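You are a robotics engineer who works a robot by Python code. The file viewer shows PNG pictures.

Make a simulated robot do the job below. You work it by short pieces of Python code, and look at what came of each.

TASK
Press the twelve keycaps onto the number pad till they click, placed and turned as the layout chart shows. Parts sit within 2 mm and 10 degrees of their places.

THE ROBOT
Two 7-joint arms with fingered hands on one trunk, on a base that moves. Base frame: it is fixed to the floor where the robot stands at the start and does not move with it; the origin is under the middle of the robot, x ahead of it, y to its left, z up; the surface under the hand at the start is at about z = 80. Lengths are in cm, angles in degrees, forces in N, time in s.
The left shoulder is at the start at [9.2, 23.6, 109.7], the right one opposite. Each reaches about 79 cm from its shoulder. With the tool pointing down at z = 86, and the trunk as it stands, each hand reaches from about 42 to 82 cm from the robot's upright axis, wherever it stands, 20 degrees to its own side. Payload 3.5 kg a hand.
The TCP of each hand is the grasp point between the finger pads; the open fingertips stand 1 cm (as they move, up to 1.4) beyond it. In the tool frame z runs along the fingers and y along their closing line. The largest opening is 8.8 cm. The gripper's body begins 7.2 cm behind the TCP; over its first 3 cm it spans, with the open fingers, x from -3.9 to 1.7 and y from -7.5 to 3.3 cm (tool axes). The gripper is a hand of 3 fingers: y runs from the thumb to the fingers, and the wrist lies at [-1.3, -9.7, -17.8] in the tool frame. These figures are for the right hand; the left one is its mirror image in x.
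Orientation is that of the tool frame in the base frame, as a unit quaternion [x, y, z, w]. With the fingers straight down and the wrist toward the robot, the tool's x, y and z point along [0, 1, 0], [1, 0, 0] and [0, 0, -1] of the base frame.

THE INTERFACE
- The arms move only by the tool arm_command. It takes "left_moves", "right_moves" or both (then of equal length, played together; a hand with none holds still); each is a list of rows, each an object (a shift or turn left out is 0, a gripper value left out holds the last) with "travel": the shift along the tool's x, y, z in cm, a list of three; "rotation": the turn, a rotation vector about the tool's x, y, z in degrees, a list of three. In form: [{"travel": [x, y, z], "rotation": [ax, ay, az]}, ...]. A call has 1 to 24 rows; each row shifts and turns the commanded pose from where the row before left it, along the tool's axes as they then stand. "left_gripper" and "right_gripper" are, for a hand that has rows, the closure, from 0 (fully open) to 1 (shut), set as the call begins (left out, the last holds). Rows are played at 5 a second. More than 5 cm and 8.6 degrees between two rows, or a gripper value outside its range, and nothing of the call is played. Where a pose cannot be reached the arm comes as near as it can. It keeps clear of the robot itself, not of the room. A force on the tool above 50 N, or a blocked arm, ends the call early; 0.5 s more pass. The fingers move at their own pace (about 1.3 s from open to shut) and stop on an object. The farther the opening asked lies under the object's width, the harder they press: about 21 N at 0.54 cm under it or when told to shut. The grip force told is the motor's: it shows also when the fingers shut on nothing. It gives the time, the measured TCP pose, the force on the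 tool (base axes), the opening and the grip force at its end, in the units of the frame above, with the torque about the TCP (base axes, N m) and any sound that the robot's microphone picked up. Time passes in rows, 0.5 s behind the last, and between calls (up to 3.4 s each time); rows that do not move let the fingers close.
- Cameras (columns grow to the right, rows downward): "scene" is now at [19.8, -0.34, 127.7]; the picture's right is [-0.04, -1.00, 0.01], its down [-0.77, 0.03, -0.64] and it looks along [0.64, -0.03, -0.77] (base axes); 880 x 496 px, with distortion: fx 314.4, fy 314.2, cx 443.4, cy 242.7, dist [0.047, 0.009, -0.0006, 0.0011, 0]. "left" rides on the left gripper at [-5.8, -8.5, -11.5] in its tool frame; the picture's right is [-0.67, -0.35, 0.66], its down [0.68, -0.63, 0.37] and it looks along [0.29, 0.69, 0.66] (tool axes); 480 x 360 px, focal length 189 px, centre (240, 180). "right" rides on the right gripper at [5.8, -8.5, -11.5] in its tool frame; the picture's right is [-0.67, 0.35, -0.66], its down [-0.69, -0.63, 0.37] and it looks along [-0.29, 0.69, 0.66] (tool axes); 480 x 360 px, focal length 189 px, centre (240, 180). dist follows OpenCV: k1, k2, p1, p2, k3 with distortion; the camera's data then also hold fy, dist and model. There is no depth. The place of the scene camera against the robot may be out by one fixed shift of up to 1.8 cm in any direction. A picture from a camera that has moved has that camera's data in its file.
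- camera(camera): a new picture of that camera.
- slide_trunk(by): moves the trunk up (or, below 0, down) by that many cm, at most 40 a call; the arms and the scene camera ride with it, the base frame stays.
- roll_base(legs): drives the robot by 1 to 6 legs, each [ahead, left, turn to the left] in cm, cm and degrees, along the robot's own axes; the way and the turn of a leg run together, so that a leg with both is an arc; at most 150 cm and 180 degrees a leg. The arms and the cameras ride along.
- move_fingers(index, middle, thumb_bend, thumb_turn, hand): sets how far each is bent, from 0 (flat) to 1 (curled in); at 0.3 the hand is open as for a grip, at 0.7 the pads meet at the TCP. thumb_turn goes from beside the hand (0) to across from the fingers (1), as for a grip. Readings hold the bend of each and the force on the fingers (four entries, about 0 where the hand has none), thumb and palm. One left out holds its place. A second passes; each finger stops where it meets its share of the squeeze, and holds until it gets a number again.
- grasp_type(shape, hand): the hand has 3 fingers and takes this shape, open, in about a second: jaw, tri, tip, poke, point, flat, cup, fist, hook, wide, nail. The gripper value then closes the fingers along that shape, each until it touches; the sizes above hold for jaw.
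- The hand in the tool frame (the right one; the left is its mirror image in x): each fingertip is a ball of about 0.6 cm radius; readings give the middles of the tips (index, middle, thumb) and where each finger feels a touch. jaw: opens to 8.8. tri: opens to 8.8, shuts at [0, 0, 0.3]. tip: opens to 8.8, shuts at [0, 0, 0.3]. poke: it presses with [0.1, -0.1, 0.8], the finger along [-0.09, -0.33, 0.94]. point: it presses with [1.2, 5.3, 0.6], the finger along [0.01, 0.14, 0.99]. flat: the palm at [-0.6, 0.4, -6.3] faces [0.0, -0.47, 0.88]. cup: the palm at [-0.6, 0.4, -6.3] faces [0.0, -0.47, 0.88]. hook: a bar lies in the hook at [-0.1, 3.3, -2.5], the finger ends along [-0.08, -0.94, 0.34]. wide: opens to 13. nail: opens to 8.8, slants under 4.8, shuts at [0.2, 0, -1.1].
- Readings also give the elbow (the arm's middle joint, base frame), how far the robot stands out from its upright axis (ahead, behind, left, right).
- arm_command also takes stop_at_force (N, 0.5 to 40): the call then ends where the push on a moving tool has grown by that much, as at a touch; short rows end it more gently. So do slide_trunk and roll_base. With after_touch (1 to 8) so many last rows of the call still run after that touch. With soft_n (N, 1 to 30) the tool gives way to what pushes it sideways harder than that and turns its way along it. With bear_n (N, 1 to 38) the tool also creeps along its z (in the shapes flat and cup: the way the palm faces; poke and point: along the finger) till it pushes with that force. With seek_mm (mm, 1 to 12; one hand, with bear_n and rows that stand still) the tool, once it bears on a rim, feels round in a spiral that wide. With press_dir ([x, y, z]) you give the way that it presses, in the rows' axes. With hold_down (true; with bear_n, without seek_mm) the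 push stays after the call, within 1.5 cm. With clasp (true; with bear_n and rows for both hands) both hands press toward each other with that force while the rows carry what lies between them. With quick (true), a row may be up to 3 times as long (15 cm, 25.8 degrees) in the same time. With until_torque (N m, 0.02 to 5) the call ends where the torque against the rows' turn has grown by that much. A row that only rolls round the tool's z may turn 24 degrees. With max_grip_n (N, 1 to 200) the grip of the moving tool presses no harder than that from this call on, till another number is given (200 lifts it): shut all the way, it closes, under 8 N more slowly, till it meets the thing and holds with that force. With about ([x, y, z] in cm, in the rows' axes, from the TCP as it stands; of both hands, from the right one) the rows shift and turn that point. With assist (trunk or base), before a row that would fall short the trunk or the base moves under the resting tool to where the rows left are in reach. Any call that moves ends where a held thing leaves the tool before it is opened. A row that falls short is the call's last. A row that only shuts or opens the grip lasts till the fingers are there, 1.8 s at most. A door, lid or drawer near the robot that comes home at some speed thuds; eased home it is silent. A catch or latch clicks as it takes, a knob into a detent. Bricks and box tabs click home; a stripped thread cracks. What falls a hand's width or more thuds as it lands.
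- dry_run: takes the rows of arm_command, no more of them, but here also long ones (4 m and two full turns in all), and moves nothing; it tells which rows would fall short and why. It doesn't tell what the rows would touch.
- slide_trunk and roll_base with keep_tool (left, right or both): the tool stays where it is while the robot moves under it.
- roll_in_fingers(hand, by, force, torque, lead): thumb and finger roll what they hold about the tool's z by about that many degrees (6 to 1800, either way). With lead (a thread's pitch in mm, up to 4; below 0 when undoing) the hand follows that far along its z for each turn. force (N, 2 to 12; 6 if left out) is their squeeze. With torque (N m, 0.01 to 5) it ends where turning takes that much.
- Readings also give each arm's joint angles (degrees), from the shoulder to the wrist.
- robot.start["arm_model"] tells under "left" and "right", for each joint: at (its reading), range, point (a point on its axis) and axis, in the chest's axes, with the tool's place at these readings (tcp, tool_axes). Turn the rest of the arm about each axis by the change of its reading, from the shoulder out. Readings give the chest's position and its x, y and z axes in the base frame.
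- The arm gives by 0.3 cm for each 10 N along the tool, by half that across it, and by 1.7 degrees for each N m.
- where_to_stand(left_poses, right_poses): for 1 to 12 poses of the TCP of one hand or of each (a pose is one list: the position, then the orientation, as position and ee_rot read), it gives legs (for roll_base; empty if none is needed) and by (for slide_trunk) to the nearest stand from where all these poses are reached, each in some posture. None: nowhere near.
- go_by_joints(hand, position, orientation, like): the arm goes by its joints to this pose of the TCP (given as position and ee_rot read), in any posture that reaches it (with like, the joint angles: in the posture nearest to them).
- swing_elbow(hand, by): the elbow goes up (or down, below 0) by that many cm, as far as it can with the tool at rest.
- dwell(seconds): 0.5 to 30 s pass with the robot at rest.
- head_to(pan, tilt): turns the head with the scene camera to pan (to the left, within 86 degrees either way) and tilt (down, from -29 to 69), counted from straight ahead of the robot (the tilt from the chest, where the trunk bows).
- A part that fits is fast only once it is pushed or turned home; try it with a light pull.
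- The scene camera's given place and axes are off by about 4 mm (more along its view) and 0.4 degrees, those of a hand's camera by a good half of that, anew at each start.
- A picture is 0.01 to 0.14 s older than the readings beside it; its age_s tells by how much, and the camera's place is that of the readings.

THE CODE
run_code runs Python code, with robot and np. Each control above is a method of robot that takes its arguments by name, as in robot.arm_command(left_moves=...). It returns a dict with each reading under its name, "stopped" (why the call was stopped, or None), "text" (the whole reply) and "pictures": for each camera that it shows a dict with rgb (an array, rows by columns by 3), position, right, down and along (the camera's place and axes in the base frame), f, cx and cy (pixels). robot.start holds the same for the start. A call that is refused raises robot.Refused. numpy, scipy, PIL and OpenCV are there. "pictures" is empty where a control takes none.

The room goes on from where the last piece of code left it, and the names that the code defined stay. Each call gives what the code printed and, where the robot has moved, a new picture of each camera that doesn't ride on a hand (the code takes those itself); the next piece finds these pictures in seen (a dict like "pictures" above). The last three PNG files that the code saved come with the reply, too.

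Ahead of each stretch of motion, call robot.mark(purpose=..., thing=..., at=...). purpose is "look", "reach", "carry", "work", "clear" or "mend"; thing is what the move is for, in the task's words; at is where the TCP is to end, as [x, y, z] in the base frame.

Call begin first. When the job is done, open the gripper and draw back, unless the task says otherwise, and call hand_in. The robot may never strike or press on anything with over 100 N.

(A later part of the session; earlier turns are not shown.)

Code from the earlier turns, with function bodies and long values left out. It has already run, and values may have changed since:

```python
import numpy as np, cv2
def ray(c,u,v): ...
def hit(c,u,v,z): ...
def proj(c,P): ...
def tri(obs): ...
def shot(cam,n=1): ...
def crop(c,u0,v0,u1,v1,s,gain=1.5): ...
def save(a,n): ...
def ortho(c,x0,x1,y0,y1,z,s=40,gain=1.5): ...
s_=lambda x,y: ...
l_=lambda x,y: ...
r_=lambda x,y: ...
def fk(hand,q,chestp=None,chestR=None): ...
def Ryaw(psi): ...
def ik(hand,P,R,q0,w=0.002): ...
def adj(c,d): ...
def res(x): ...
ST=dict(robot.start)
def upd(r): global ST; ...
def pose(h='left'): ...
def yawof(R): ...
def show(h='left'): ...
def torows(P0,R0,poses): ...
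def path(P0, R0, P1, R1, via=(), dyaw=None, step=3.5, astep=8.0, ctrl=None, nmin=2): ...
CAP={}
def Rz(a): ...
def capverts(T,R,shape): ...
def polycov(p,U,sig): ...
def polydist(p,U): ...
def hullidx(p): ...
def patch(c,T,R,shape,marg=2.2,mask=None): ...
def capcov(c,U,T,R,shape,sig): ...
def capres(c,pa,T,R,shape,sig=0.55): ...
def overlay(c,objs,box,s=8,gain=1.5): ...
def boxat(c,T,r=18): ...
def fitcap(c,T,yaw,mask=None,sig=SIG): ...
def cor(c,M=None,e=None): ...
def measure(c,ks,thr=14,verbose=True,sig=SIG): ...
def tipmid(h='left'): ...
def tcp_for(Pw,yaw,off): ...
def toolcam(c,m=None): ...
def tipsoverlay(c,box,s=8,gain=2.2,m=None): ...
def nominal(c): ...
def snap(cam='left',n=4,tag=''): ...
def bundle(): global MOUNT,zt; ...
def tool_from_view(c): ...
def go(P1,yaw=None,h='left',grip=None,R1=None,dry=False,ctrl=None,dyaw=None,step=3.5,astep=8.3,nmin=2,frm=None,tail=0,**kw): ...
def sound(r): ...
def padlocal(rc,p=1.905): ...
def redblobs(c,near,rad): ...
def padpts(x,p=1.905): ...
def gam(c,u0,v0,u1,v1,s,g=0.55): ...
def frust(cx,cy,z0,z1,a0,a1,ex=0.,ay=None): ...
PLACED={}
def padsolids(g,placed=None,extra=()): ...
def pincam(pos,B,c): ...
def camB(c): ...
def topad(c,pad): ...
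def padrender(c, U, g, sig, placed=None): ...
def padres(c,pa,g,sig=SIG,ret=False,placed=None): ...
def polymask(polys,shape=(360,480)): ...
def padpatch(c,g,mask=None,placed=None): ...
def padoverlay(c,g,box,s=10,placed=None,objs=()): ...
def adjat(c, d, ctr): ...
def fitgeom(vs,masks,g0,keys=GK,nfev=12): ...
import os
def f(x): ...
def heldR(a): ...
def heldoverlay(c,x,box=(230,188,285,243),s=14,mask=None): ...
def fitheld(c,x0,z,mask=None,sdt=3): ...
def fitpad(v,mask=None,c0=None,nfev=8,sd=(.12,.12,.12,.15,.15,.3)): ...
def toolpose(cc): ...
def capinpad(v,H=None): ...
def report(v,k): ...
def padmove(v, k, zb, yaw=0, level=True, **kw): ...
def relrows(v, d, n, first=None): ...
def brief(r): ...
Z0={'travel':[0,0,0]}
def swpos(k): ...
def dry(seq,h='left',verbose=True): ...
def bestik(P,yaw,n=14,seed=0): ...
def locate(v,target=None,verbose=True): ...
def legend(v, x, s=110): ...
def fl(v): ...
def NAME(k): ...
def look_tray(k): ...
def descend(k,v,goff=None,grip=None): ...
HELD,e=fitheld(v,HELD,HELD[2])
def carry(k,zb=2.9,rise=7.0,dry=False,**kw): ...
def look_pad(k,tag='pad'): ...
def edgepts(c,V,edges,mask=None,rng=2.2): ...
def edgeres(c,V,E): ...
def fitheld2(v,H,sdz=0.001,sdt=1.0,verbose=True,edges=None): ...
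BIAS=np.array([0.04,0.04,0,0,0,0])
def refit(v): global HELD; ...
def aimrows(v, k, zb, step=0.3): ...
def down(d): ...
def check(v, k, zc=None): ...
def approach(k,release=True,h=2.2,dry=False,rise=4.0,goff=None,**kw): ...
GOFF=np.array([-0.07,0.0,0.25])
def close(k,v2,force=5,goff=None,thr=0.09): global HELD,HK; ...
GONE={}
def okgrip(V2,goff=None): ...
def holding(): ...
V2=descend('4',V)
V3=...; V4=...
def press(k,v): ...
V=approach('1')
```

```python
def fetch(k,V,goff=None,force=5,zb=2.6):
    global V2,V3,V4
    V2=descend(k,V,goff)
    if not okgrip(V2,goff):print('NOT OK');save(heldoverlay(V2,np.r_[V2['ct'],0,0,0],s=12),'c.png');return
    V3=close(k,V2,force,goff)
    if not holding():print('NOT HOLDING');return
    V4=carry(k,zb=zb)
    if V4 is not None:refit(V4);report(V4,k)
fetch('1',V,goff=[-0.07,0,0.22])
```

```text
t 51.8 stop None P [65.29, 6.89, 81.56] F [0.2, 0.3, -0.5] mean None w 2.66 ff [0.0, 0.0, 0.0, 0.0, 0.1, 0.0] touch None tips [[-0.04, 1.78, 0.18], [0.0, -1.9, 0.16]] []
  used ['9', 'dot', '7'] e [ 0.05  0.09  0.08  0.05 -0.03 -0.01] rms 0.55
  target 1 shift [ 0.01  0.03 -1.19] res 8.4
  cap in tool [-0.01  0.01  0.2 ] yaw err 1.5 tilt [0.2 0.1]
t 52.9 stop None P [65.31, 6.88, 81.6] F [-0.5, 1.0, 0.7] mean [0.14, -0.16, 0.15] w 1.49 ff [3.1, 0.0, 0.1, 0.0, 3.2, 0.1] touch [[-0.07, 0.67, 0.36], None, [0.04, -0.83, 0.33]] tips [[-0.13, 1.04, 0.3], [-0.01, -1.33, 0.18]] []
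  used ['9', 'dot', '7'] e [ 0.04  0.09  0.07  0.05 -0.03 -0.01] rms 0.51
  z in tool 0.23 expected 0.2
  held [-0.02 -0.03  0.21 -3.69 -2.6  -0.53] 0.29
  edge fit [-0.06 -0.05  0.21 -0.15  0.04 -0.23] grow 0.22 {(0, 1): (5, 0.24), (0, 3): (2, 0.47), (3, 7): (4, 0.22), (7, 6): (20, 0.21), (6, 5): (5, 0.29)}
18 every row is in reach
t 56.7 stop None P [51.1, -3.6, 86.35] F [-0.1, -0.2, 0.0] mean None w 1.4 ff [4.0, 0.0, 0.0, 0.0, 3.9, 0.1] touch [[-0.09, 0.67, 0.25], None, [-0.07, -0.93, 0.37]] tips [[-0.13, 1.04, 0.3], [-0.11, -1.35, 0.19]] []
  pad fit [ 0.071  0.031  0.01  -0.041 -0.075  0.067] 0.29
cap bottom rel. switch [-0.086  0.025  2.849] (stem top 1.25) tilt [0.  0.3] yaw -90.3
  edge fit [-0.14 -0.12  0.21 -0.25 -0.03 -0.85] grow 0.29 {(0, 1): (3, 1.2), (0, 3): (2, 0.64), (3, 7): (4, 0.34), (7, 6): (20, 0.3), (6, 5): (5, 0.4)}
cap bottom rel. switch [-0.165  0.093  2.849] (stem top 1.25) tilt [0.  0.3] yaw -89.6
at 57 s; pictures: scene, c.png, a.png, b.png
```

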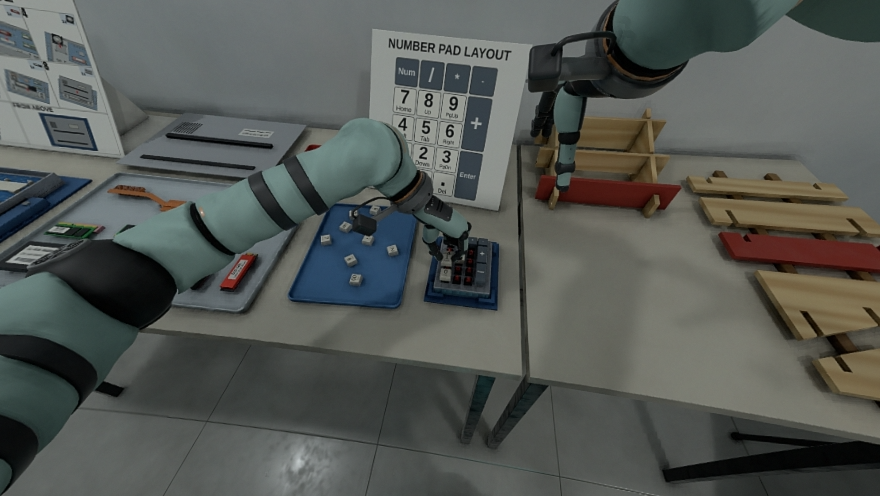

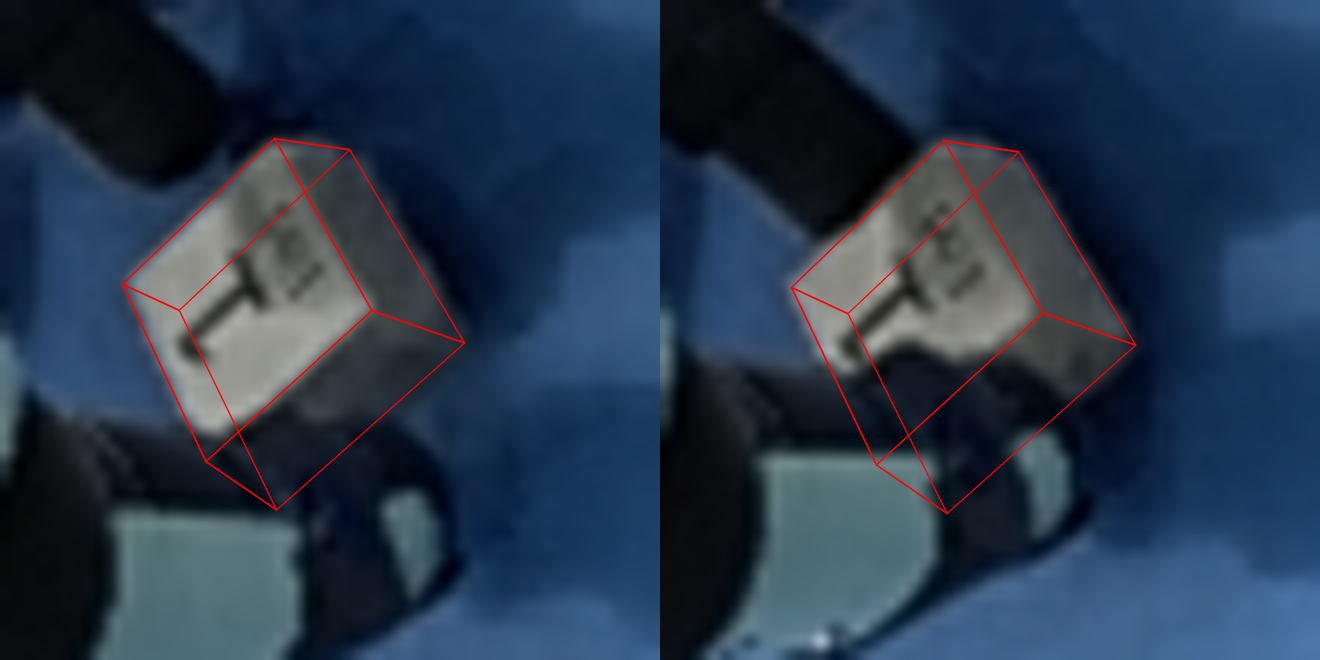

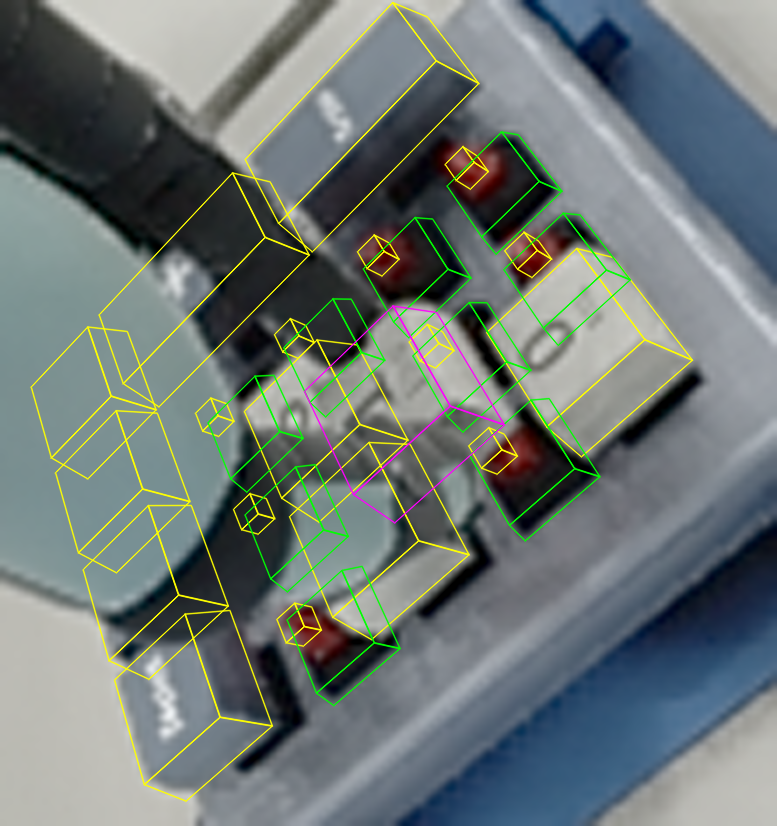

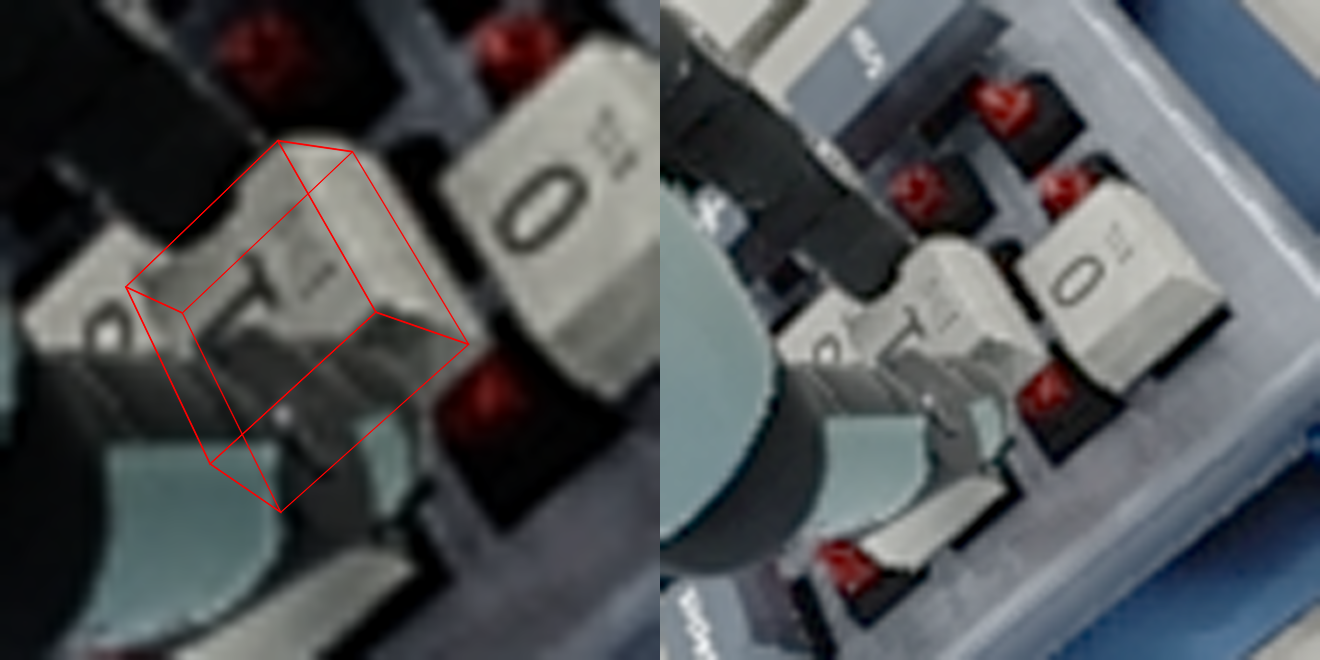

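```python
V5=press('1',V4)
```

```text
move [ 0.16 -0.1  -1.4 ] [ 0.3 -0.  -0.4]
t 60.7 stop None P [51.28, -3.66, 84.8] F [-0.6, 0.6, 0.3] mean [-0.51, 0.24, 0.37] w 1.31 ff [4.1, 0.1, 0.0, 0.0, 4.1, 0.0] touch [[-0.08, 0.69, 0.38], None, [0.0, -0.93, 0.29]] tips [[-0.13, 1.04, 0.3], [-0.03, -1.42, 0.19]] []
  rows 18 took 4.0 t: 60.7

cap bottom rel. switch [0.072 0.032 1.337] (stem top 1.25) tilt [ 0.2 -0.2] yaw -90.1
  edge fit [-0.09  0.04  0.42 -0.02 -0.06  2.67] grow 0.42 {(0, 1): (5, 0.71), (0, 3): (2, 1.02), (3, 7): (3, 0.32), (7, 6): (7, 0.83), (6, 5): (5, 0.52)}
  seated? cap top vs its place [ 0.11 -0.13 -0.  ] z in tool 0.42
at 61 s; pictures: scene, b.png
```

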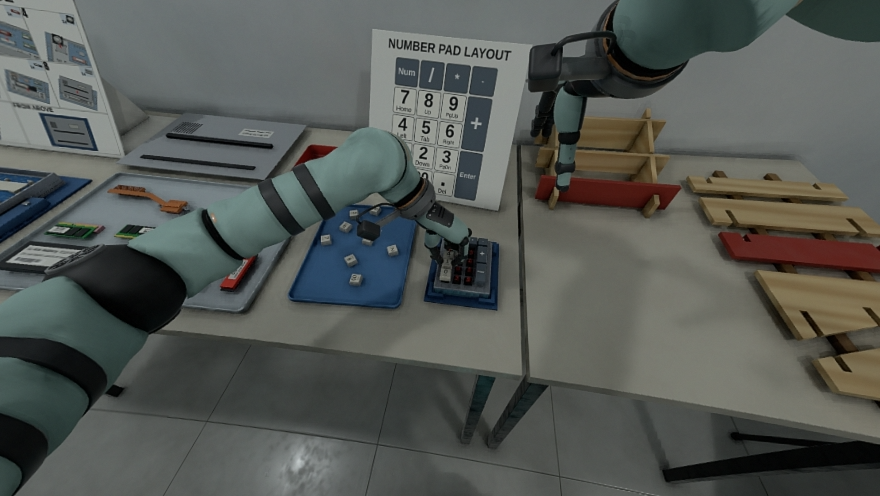

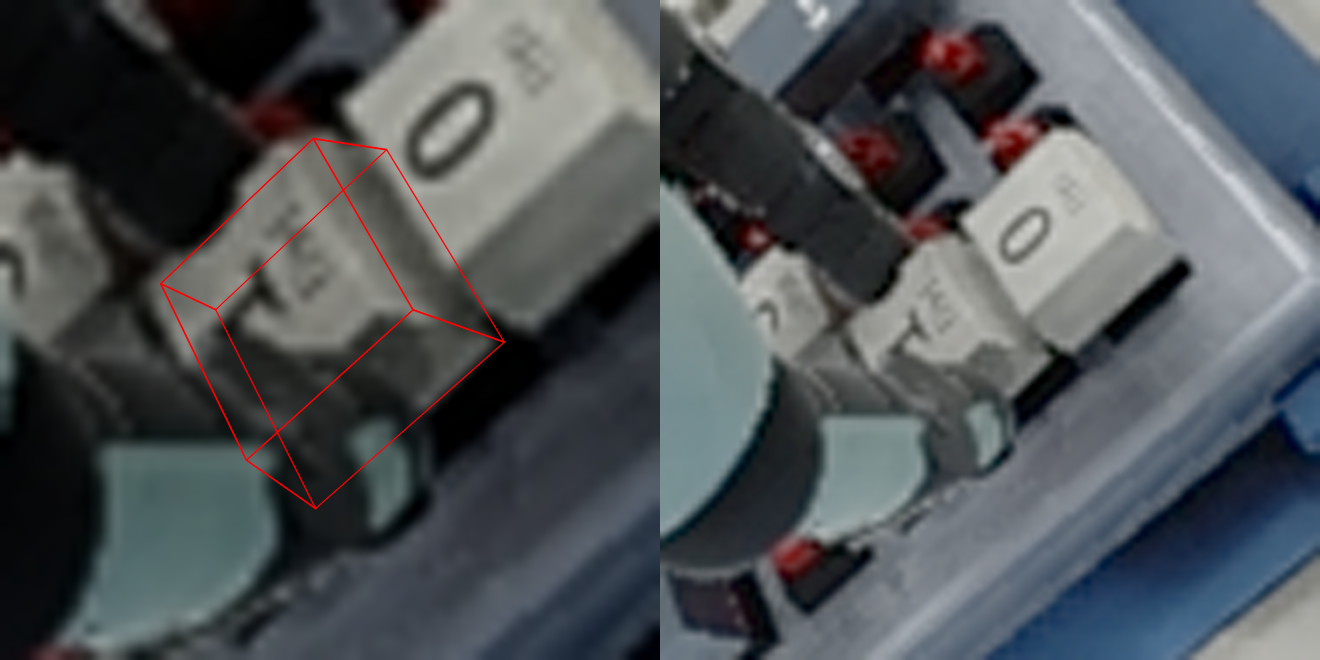

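```python
print(ST['text'].split('head pan')[1])
robot.mark(purpose='work',thing='keycap 1',at=fl(swpos('1')+[0,0,2.2]))
rows=relrows(V5,[0,0,-0.7],7,first=[-0.06,-0.02,0])+[Z0]*2
r=upd(robot.arm_command(left_moves=rows,stop_at_force=7));brief(r)
V6=snap(tag='press1',n=8);cc,d,e=fitpad(V6);report(V6,'1');check(V6,'1')
```

```text
, tilt: [-2.4, 38.4]
t 62.9 stop stopped in row 9 (left hand): the force on the tool changed by as much as was asked; the commanded pose now lies on the row's line, as far along as the tool got P [51.17, -3.71, 84.5] F [-0.1, 1.6, 3.7] mean None w 1.32 ff [4.4, 0.0, 0.0, 0.0, 5.5, 0.0] touch [[-0.13, 0.74, 0.45], None, [0.02, -0.9, 0.31]] tips [[-0.13, 1.04, 0.3], [-0.03, -1.42, 0.19]] ['heard: snap']
cap bottom rel. switch [-0.029 -0.016  1.063] (stem top 1.25) tilt [ 0.2 -0.2] yaw -90.1
  edge fit [-0.07 -0.12  0.14 -0.05 -0.03  4.03] grow 0.19 {(0, 1): (5, 0.14), (0, 3): (2, 0.78), (3, 7): (2, 0.23), (7, 6): (11, -0.22), (6, 5): (5, 0.33)}
  seated? cap top vs its place [ 0.04 -0.02 -0.  ] z in tool 0.14
at 63 s; pictures: scene, b.png
```

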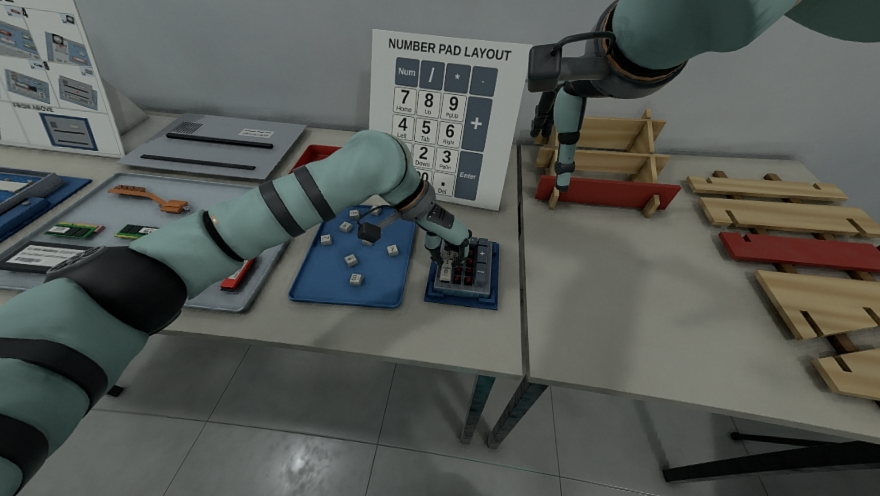

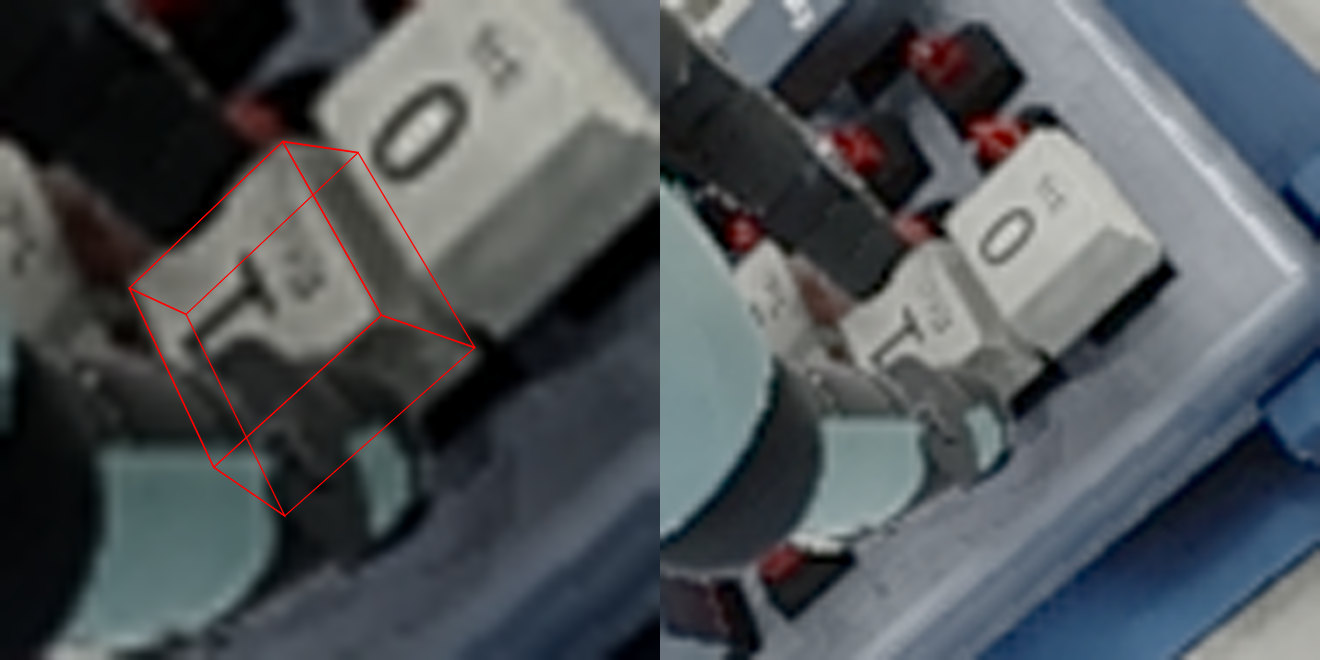

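```python
def pull(k,d=0.36):
    r=upd(robot.arm_command(left_moves=[down(-d/2)]*2+[Z0]*3));brief(r)
    v=snap(tag='pull'+k,n=8);cc,dd,e=fitpad(v);report(v,k);check(v,k);os.replace('b.png','c.png');return v
V5=pull('1')
```

```text
t 64.0 stop None P [51.03, -3.6, 84.84] F [-0.4, 1.5, -1.5] mean [-0.34, 1.16, -1.22] w 1.12 ff [3.0, 0.0, 0.0, 0.0, 3.9, 0.0] touch [[-0.03, 0.68, 0.39], None, [-0.01, -0.82, 0.36]] tips [[-0.05, 1.06, 0.31], [-0.01, -1.29, 0.25]] []
cap bottom rel. switch [-0.036  0.049  1.314] (stem top 1.25) tilt [ 0.3 -0.3] yaw -90.2
  edge fit [-0.08 -0.06  0.4  -0.13  0.    2.61] grow 0.27 {(0, 1): (5, 0.28), (0, 3): (2, 0.81), (3, 7): (1, 0.46), (7, 6): (11, 0.09), (6, 5): (5, 0.39)}
  seated? cap top vs its place [ 0.02 -0.01 -0.  ] z in tool 0.4
at 64 s; pictures: scene, c.png
```

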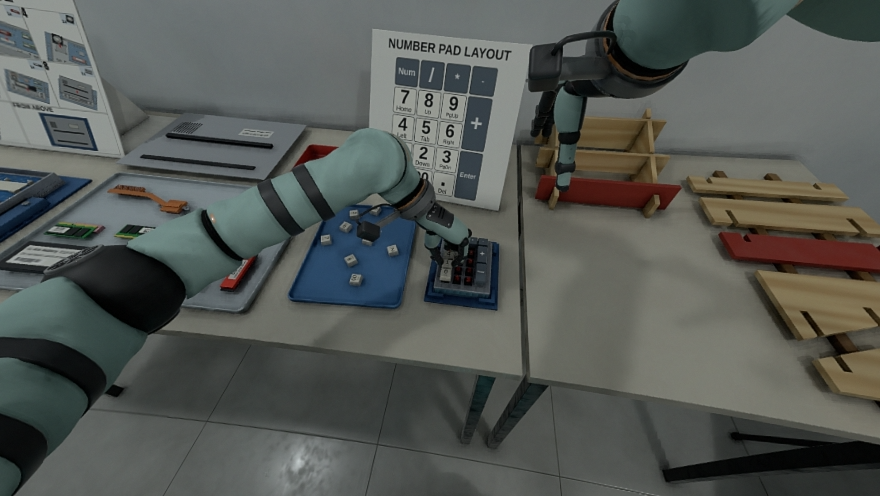

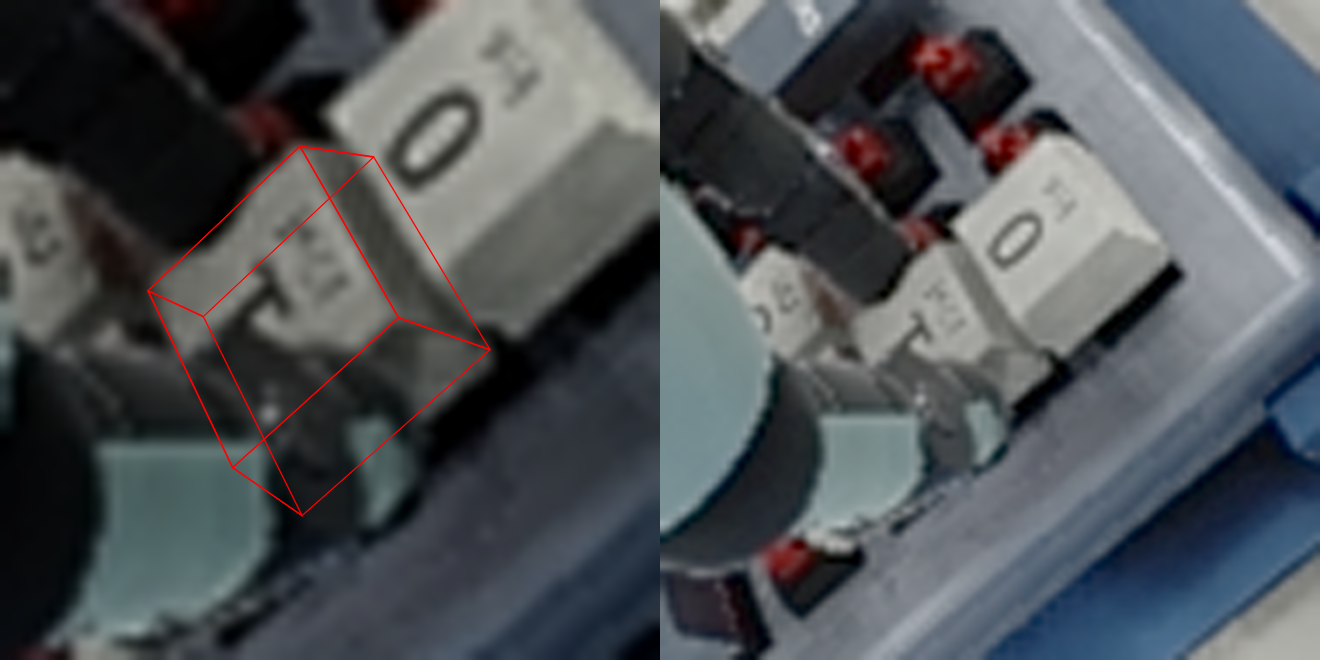

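```python
PLACED['1']=1
V=approach('3')
```

```text
17 every row is in reach
t 69.3 stop None P [67.17, 15.0, 83.89] F [-0.3, -0.1, 0.3] mean None w 2.15 ff [0.0, 0.0, 0.0, 0.1, 0.1, 0.0] touch None tips [[0.04, 1.69, 0.33], [0.02, -1.77, 0.28]] []
  used ['9', 'dot', '2', '7', '6', '00'] e [ 0.07 -0.04  0.07 -0.   -0.03 -0.09] rms 0.54
  target 3 shift [-0.   -0.02 -0.11] res 7.3
  cap in tool [-0.3  -0.05  2.5 ] yaw err -0.1
at 69 s; pictures: scene, a.png, b.png
```

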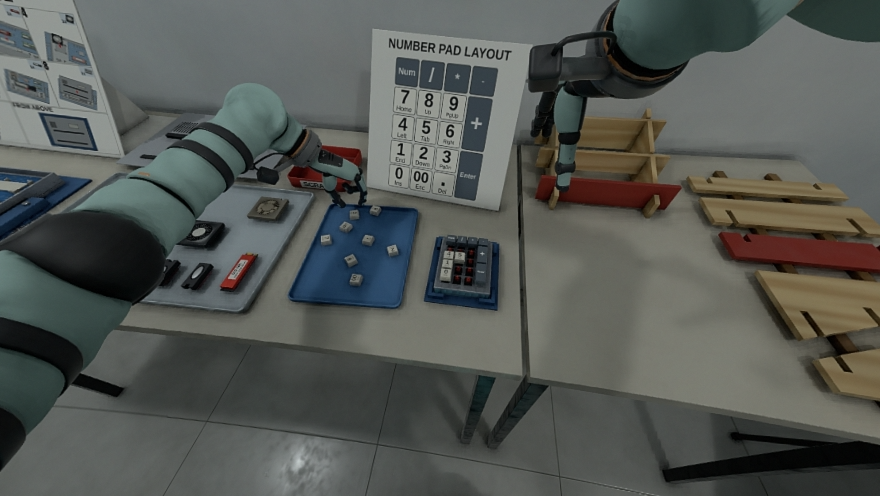

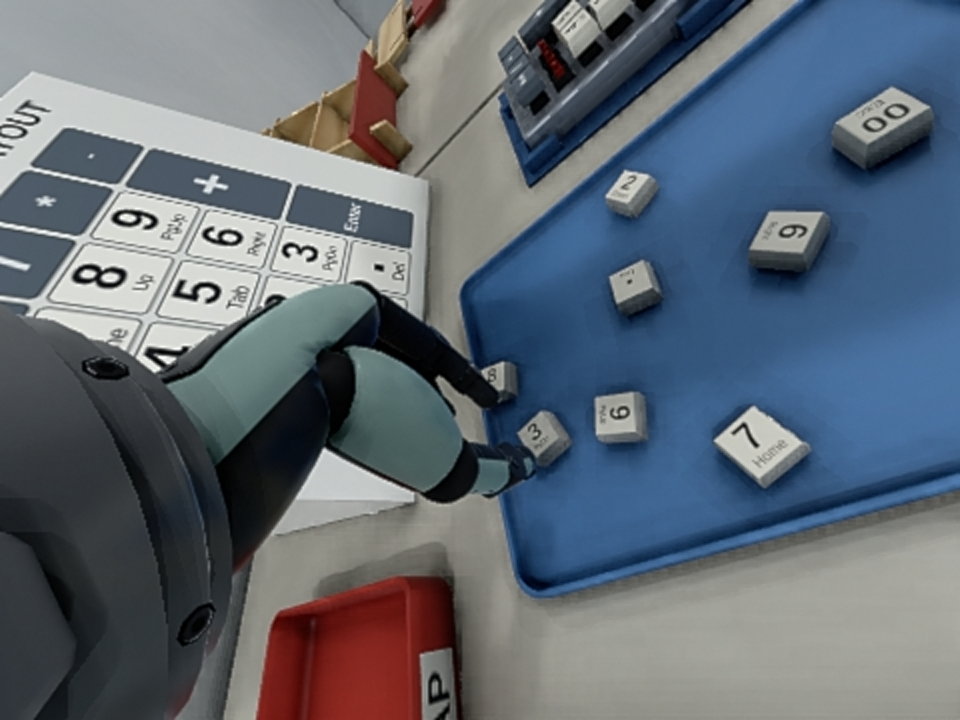

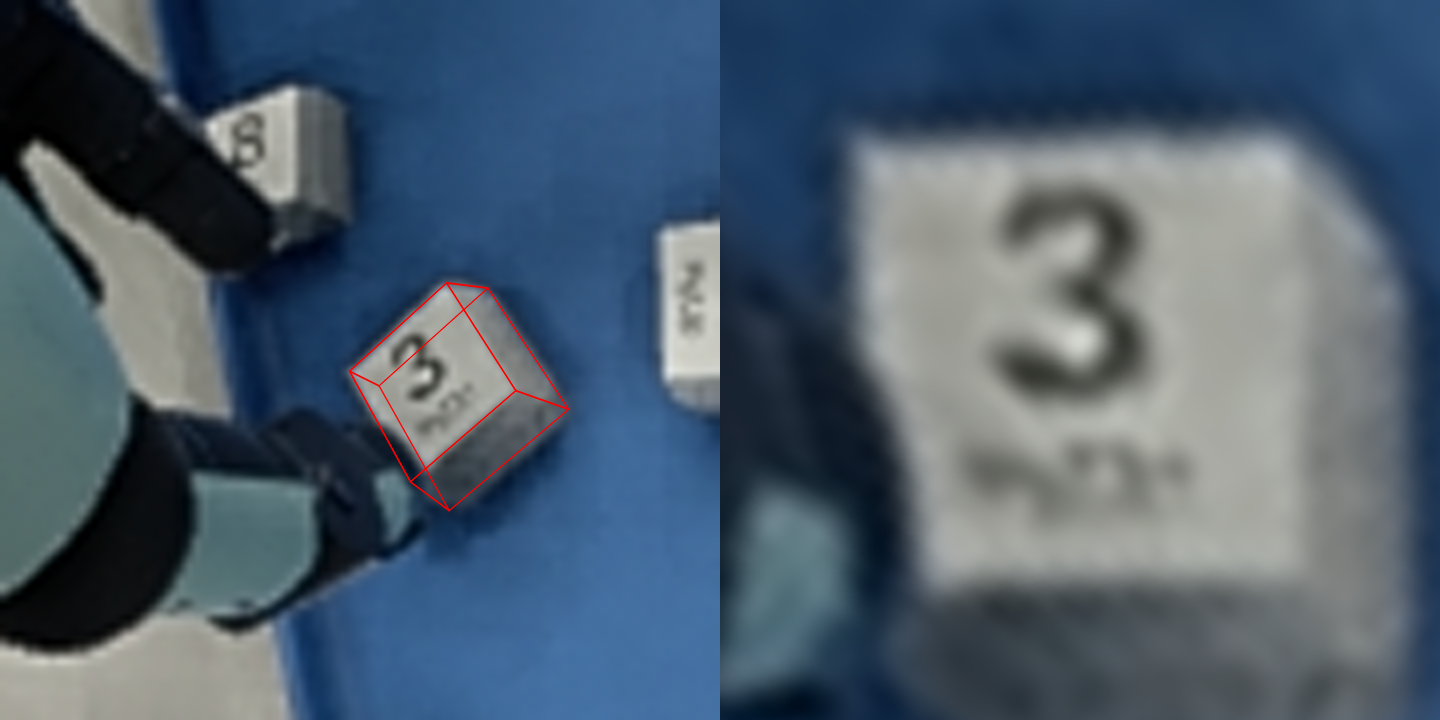

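```python
fetch('3',V,goff=[-0.07,0,0.22])
```

```text
t 70.5 stop None P [66.88, 14.82, 81.63] F [-0.1, 0.3, 0.1] mean None w 2.15 ff [0.0, 0.0, 0.0, 0.0, 0.1, 0.0] touch None tips [[0.04, 1.69, 0.33], [0.02, -1.77, 0.28]] []
  used ['9', 'dot', '2', '7', '6', '00'] e [ 0.    0.17  0.13  0.05  0.04 -0.08] rms 0.8
  target 3 shift [-0.01  0.   -0.17] res 6.8
  cap in tool [0.01 0.06 0.33] yaw err 0.1 tilt [-0.1  0.1]
t 71.6 stop None P [66.97, 14.79, 81.61] F [-0.6, 0.1, 1.1] mean [-0.13, 0.04, 0.7] w 1.02 ff [6.0, 0.1, 0.0, 0.0, 6.3, 0.0] touch [[-0.04, 0.68, 0.35], None, [0.06, -0.96, 0.38]] tips [[-0.03, 1.11, 0.4], [0.06, -1.3, 0.28]] []
  used ['9', 'dot', '2', '7', '6', '00'] e [ 0.01  0.19  0.09  0.06  0.03 -0.05] rms 0.8
  z in tool 0.16 expected 0.22
  held [ 0.01 -0.08  0.19 -0.65 -0.45  0.86] 0.29
  edge fit [ 0.   -0.02  0.19  0.25 -0.09 -0.19] grow 0.13 {(0, 1): (5, 0.22), (0, 3): (2, 0.14), (3, 7): (4, -0.08), (7, 6): (19, 0.17), (6, 5): (2, -0.78)}
18 every row is in reach
t 76.1 stop None P [50.51, -7.3, 86.03] F [0.2, 0.2, 0.6] mean None w 0.95 ff [5.5, 0.0, 0.1, 0.1, 5.4, 0.0] touch [[0.02, 0.64, 0.36], None, [-0.07, -0.96, 0.42]] tips [[-0.01, 0.95, 0.42], [0.06, -1.3, 0.28]] []
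  pad fit [-0.05   0.066  0.033  0.174  0.142  0.247] 0.27
cap bottom rel. switch [-0.023  0.065  2.553] (stem top 1.25) tilt [ 0.3 -0.2] yaw 0.7
  edge fit [-0.03 -0.14  0.19  0.04 -0.01  0.78] grow 0.14 {(0, 1): (4, -0.06), (0, 3): (2, 0.55), (3, 7): (4, 0.04), (7, 6): (20, 0.13), (6, 5): (5, 0.22)}
cap bottom rel. switch [-0.134  0.035  2.553] (stem top 1.25) tilt [ 0.3 -0.2] yaw -0.3
at 76 s; pictures: scene, c.png, a.png, b.png
```

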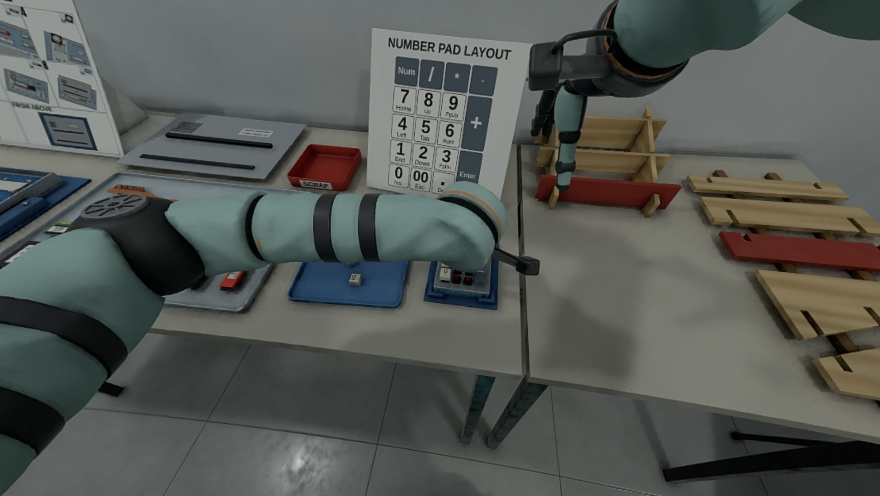

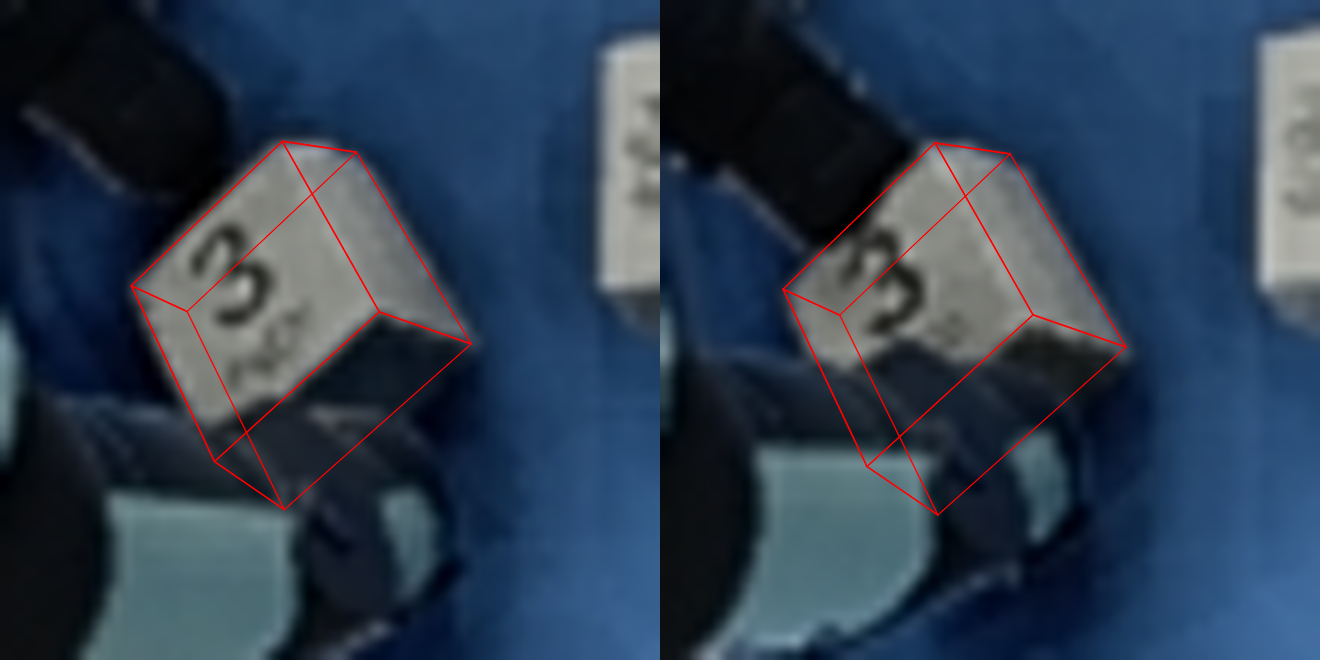

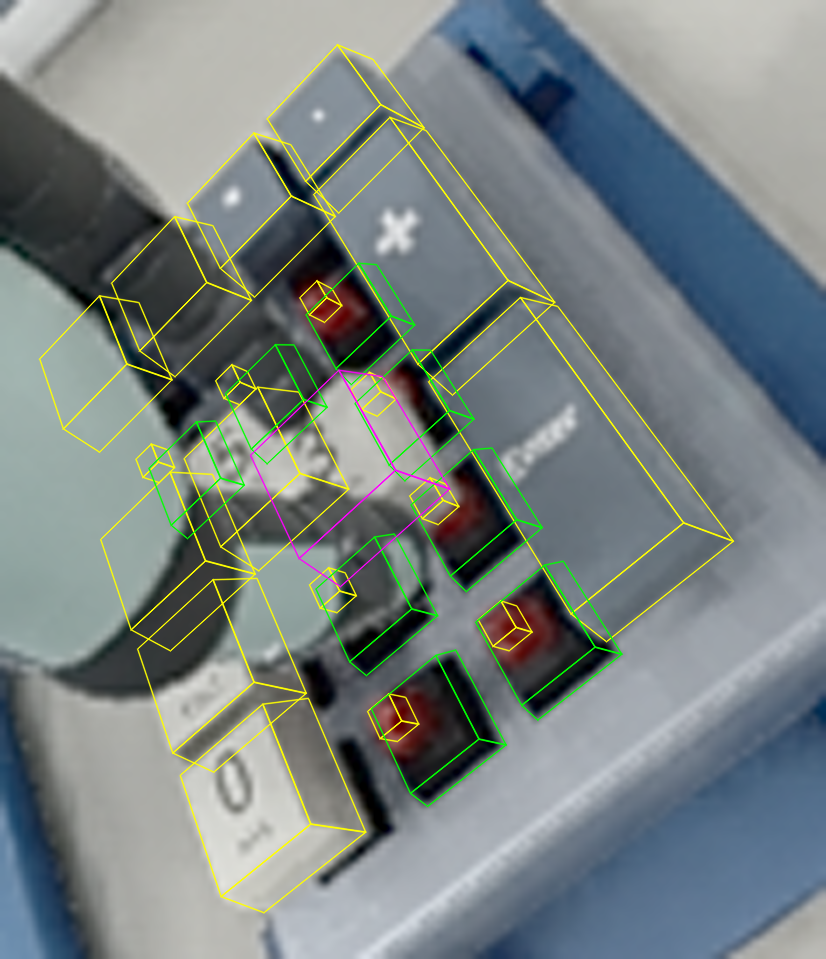

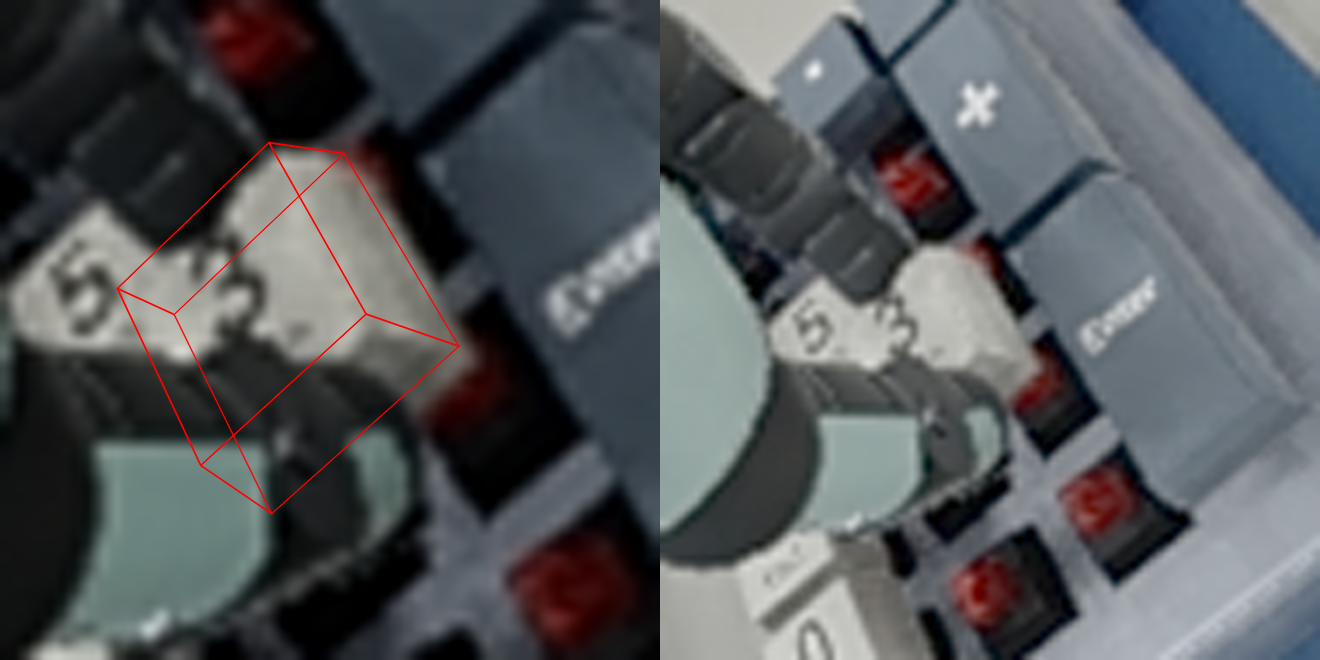

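```python
def press(k,v):
    rows=aimrows(v,k,1.45)+[down(0.125)]*8+[Z0]*2
    robot.mark(purpose='work',thing='keycap '+NAME(k),at=fl(swpos(k)+[0,0,2.2]))
    r=upd(robot.arm_command(left_moves=rows,stop_at_force=7));brief(r)
    v=snap(tag='press'+k,n=8);cc,d,e=fitpad(v);report(v,k);check(v,k);return r,v
r,V5=press('3',V4)
if sound(r):V6=pull('3',0.34)
```

```text
move [ 0.13 -0.03 -1.1 ] [-0.2 -0.3  0.3]
t 78.4 stop stopped in row 9 (left hand): the force on the tool changed by as much as was asked; the commanded pose now lies on the row's line, as far along as the tool got P [50.7, -7.25, 84.6] F [-1.8, 1.4, -1.3] mean None w 0.87 ff [4.4, 0.0, 0.0, 0.1, 5.9, 0.0] touch [[0.03, 0.61, 0.5], None, [0.0, -0.96, 0.36]] tips [[-0.01, 0.95, 0.42], [0.06, -1.3, 0.28]] ['heard: snap']
cap bottom rel. switch [ 0.062 -0.021  1.19 ] (stem top 1.25) tilt [-0.1  0.1] yaw -0.4
  edge fit [ 0.05 -0.18  0.25 -0.28  0.1  -1.44] grow 0.08 {(0, 1): (5, -0.62), (0, 3): (2, 0.35), (3, 7): (4, 0.19), (7, 6): (9, -0.51), (6, 5): (4, 0.38)}
  seated? cap top vs its place [ 0.01  0.06 -0.  ] z in tool 0.25
t 79.7 stop None P [50.57, -7.46, 85.15] F [0.3, -0.7, 3.1] mean [0.03, 0.45, 2.26] w 0.72 ff [4.6, 0.1, 0.1, 0.1, 3.3, 0.0] touch [[0.05, 0.57, 0.76], None, [0.28, -0.96, 0.8]] tips [[-0.05, 0.49, 0.27], [0.0, -0.86, 0.18]] []
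cap bottom rel. switch [ 0.045 -0.119  1.715] (stem top 1.25) tilt [-0.3  0.1] yaw -0.3
  edge fit [ 0.21 -0.13  0.78  0.06  0.04  5.5 ] grow 0.15 {(0, 1): (2, -0.51), (0, 3): (2, 0.13), (3, 7): (4, 0.42), (7, 6): (11, -0.09), (6, 5): (5, 0.33)}
  seated? cap top vs its place [ 0.04  0.12 -0.  ] z in tool 0.78
at 80 s; pictures: scene, c.png
```

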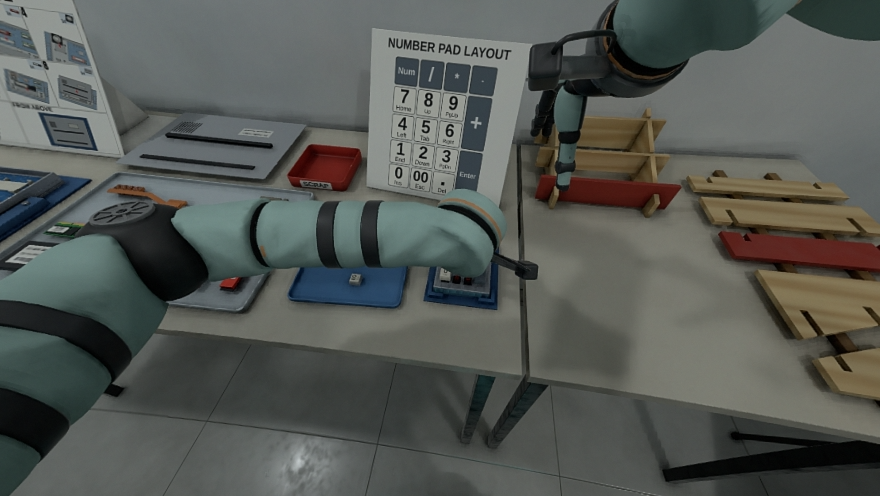

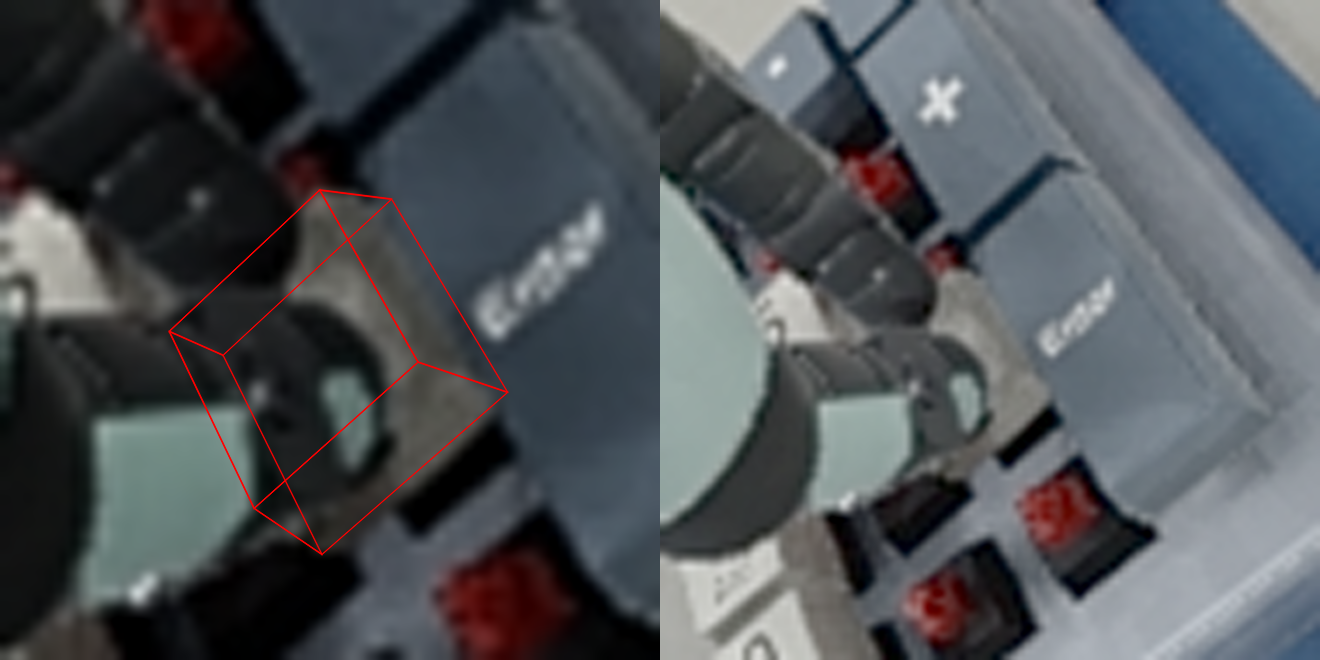

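```python
PLACED['3']=1
GH=[-0.05,0,0.35]
V=approach('6',release=False,goff=GH,h=2.4)
```

```text
15 every row is in reach
t 83.5 stop None P [55.02, 13.91, 84.18] F [0.8, 0.0, 0.2] mean None w 2.35 ff [0.0, 0.0, 0.1, 0.0, 0.0, 0.0] touch None tips [[0.03, 1.77, 0.31], [-0.04, -1.76, 0.17]] []
  used ['8', '9', 'dot', '2', '00'] e [ 0.01  0.   -0.    0.01 -0.   -0.  ] rms 0.22
  target 6 shift [ 0.   -0.02  0.48] res 8.1
  cap in tool [-0.12 -0.07  2.65] yaw err -0.5
at 84 s; pictures: scene, a.png, b.png
```

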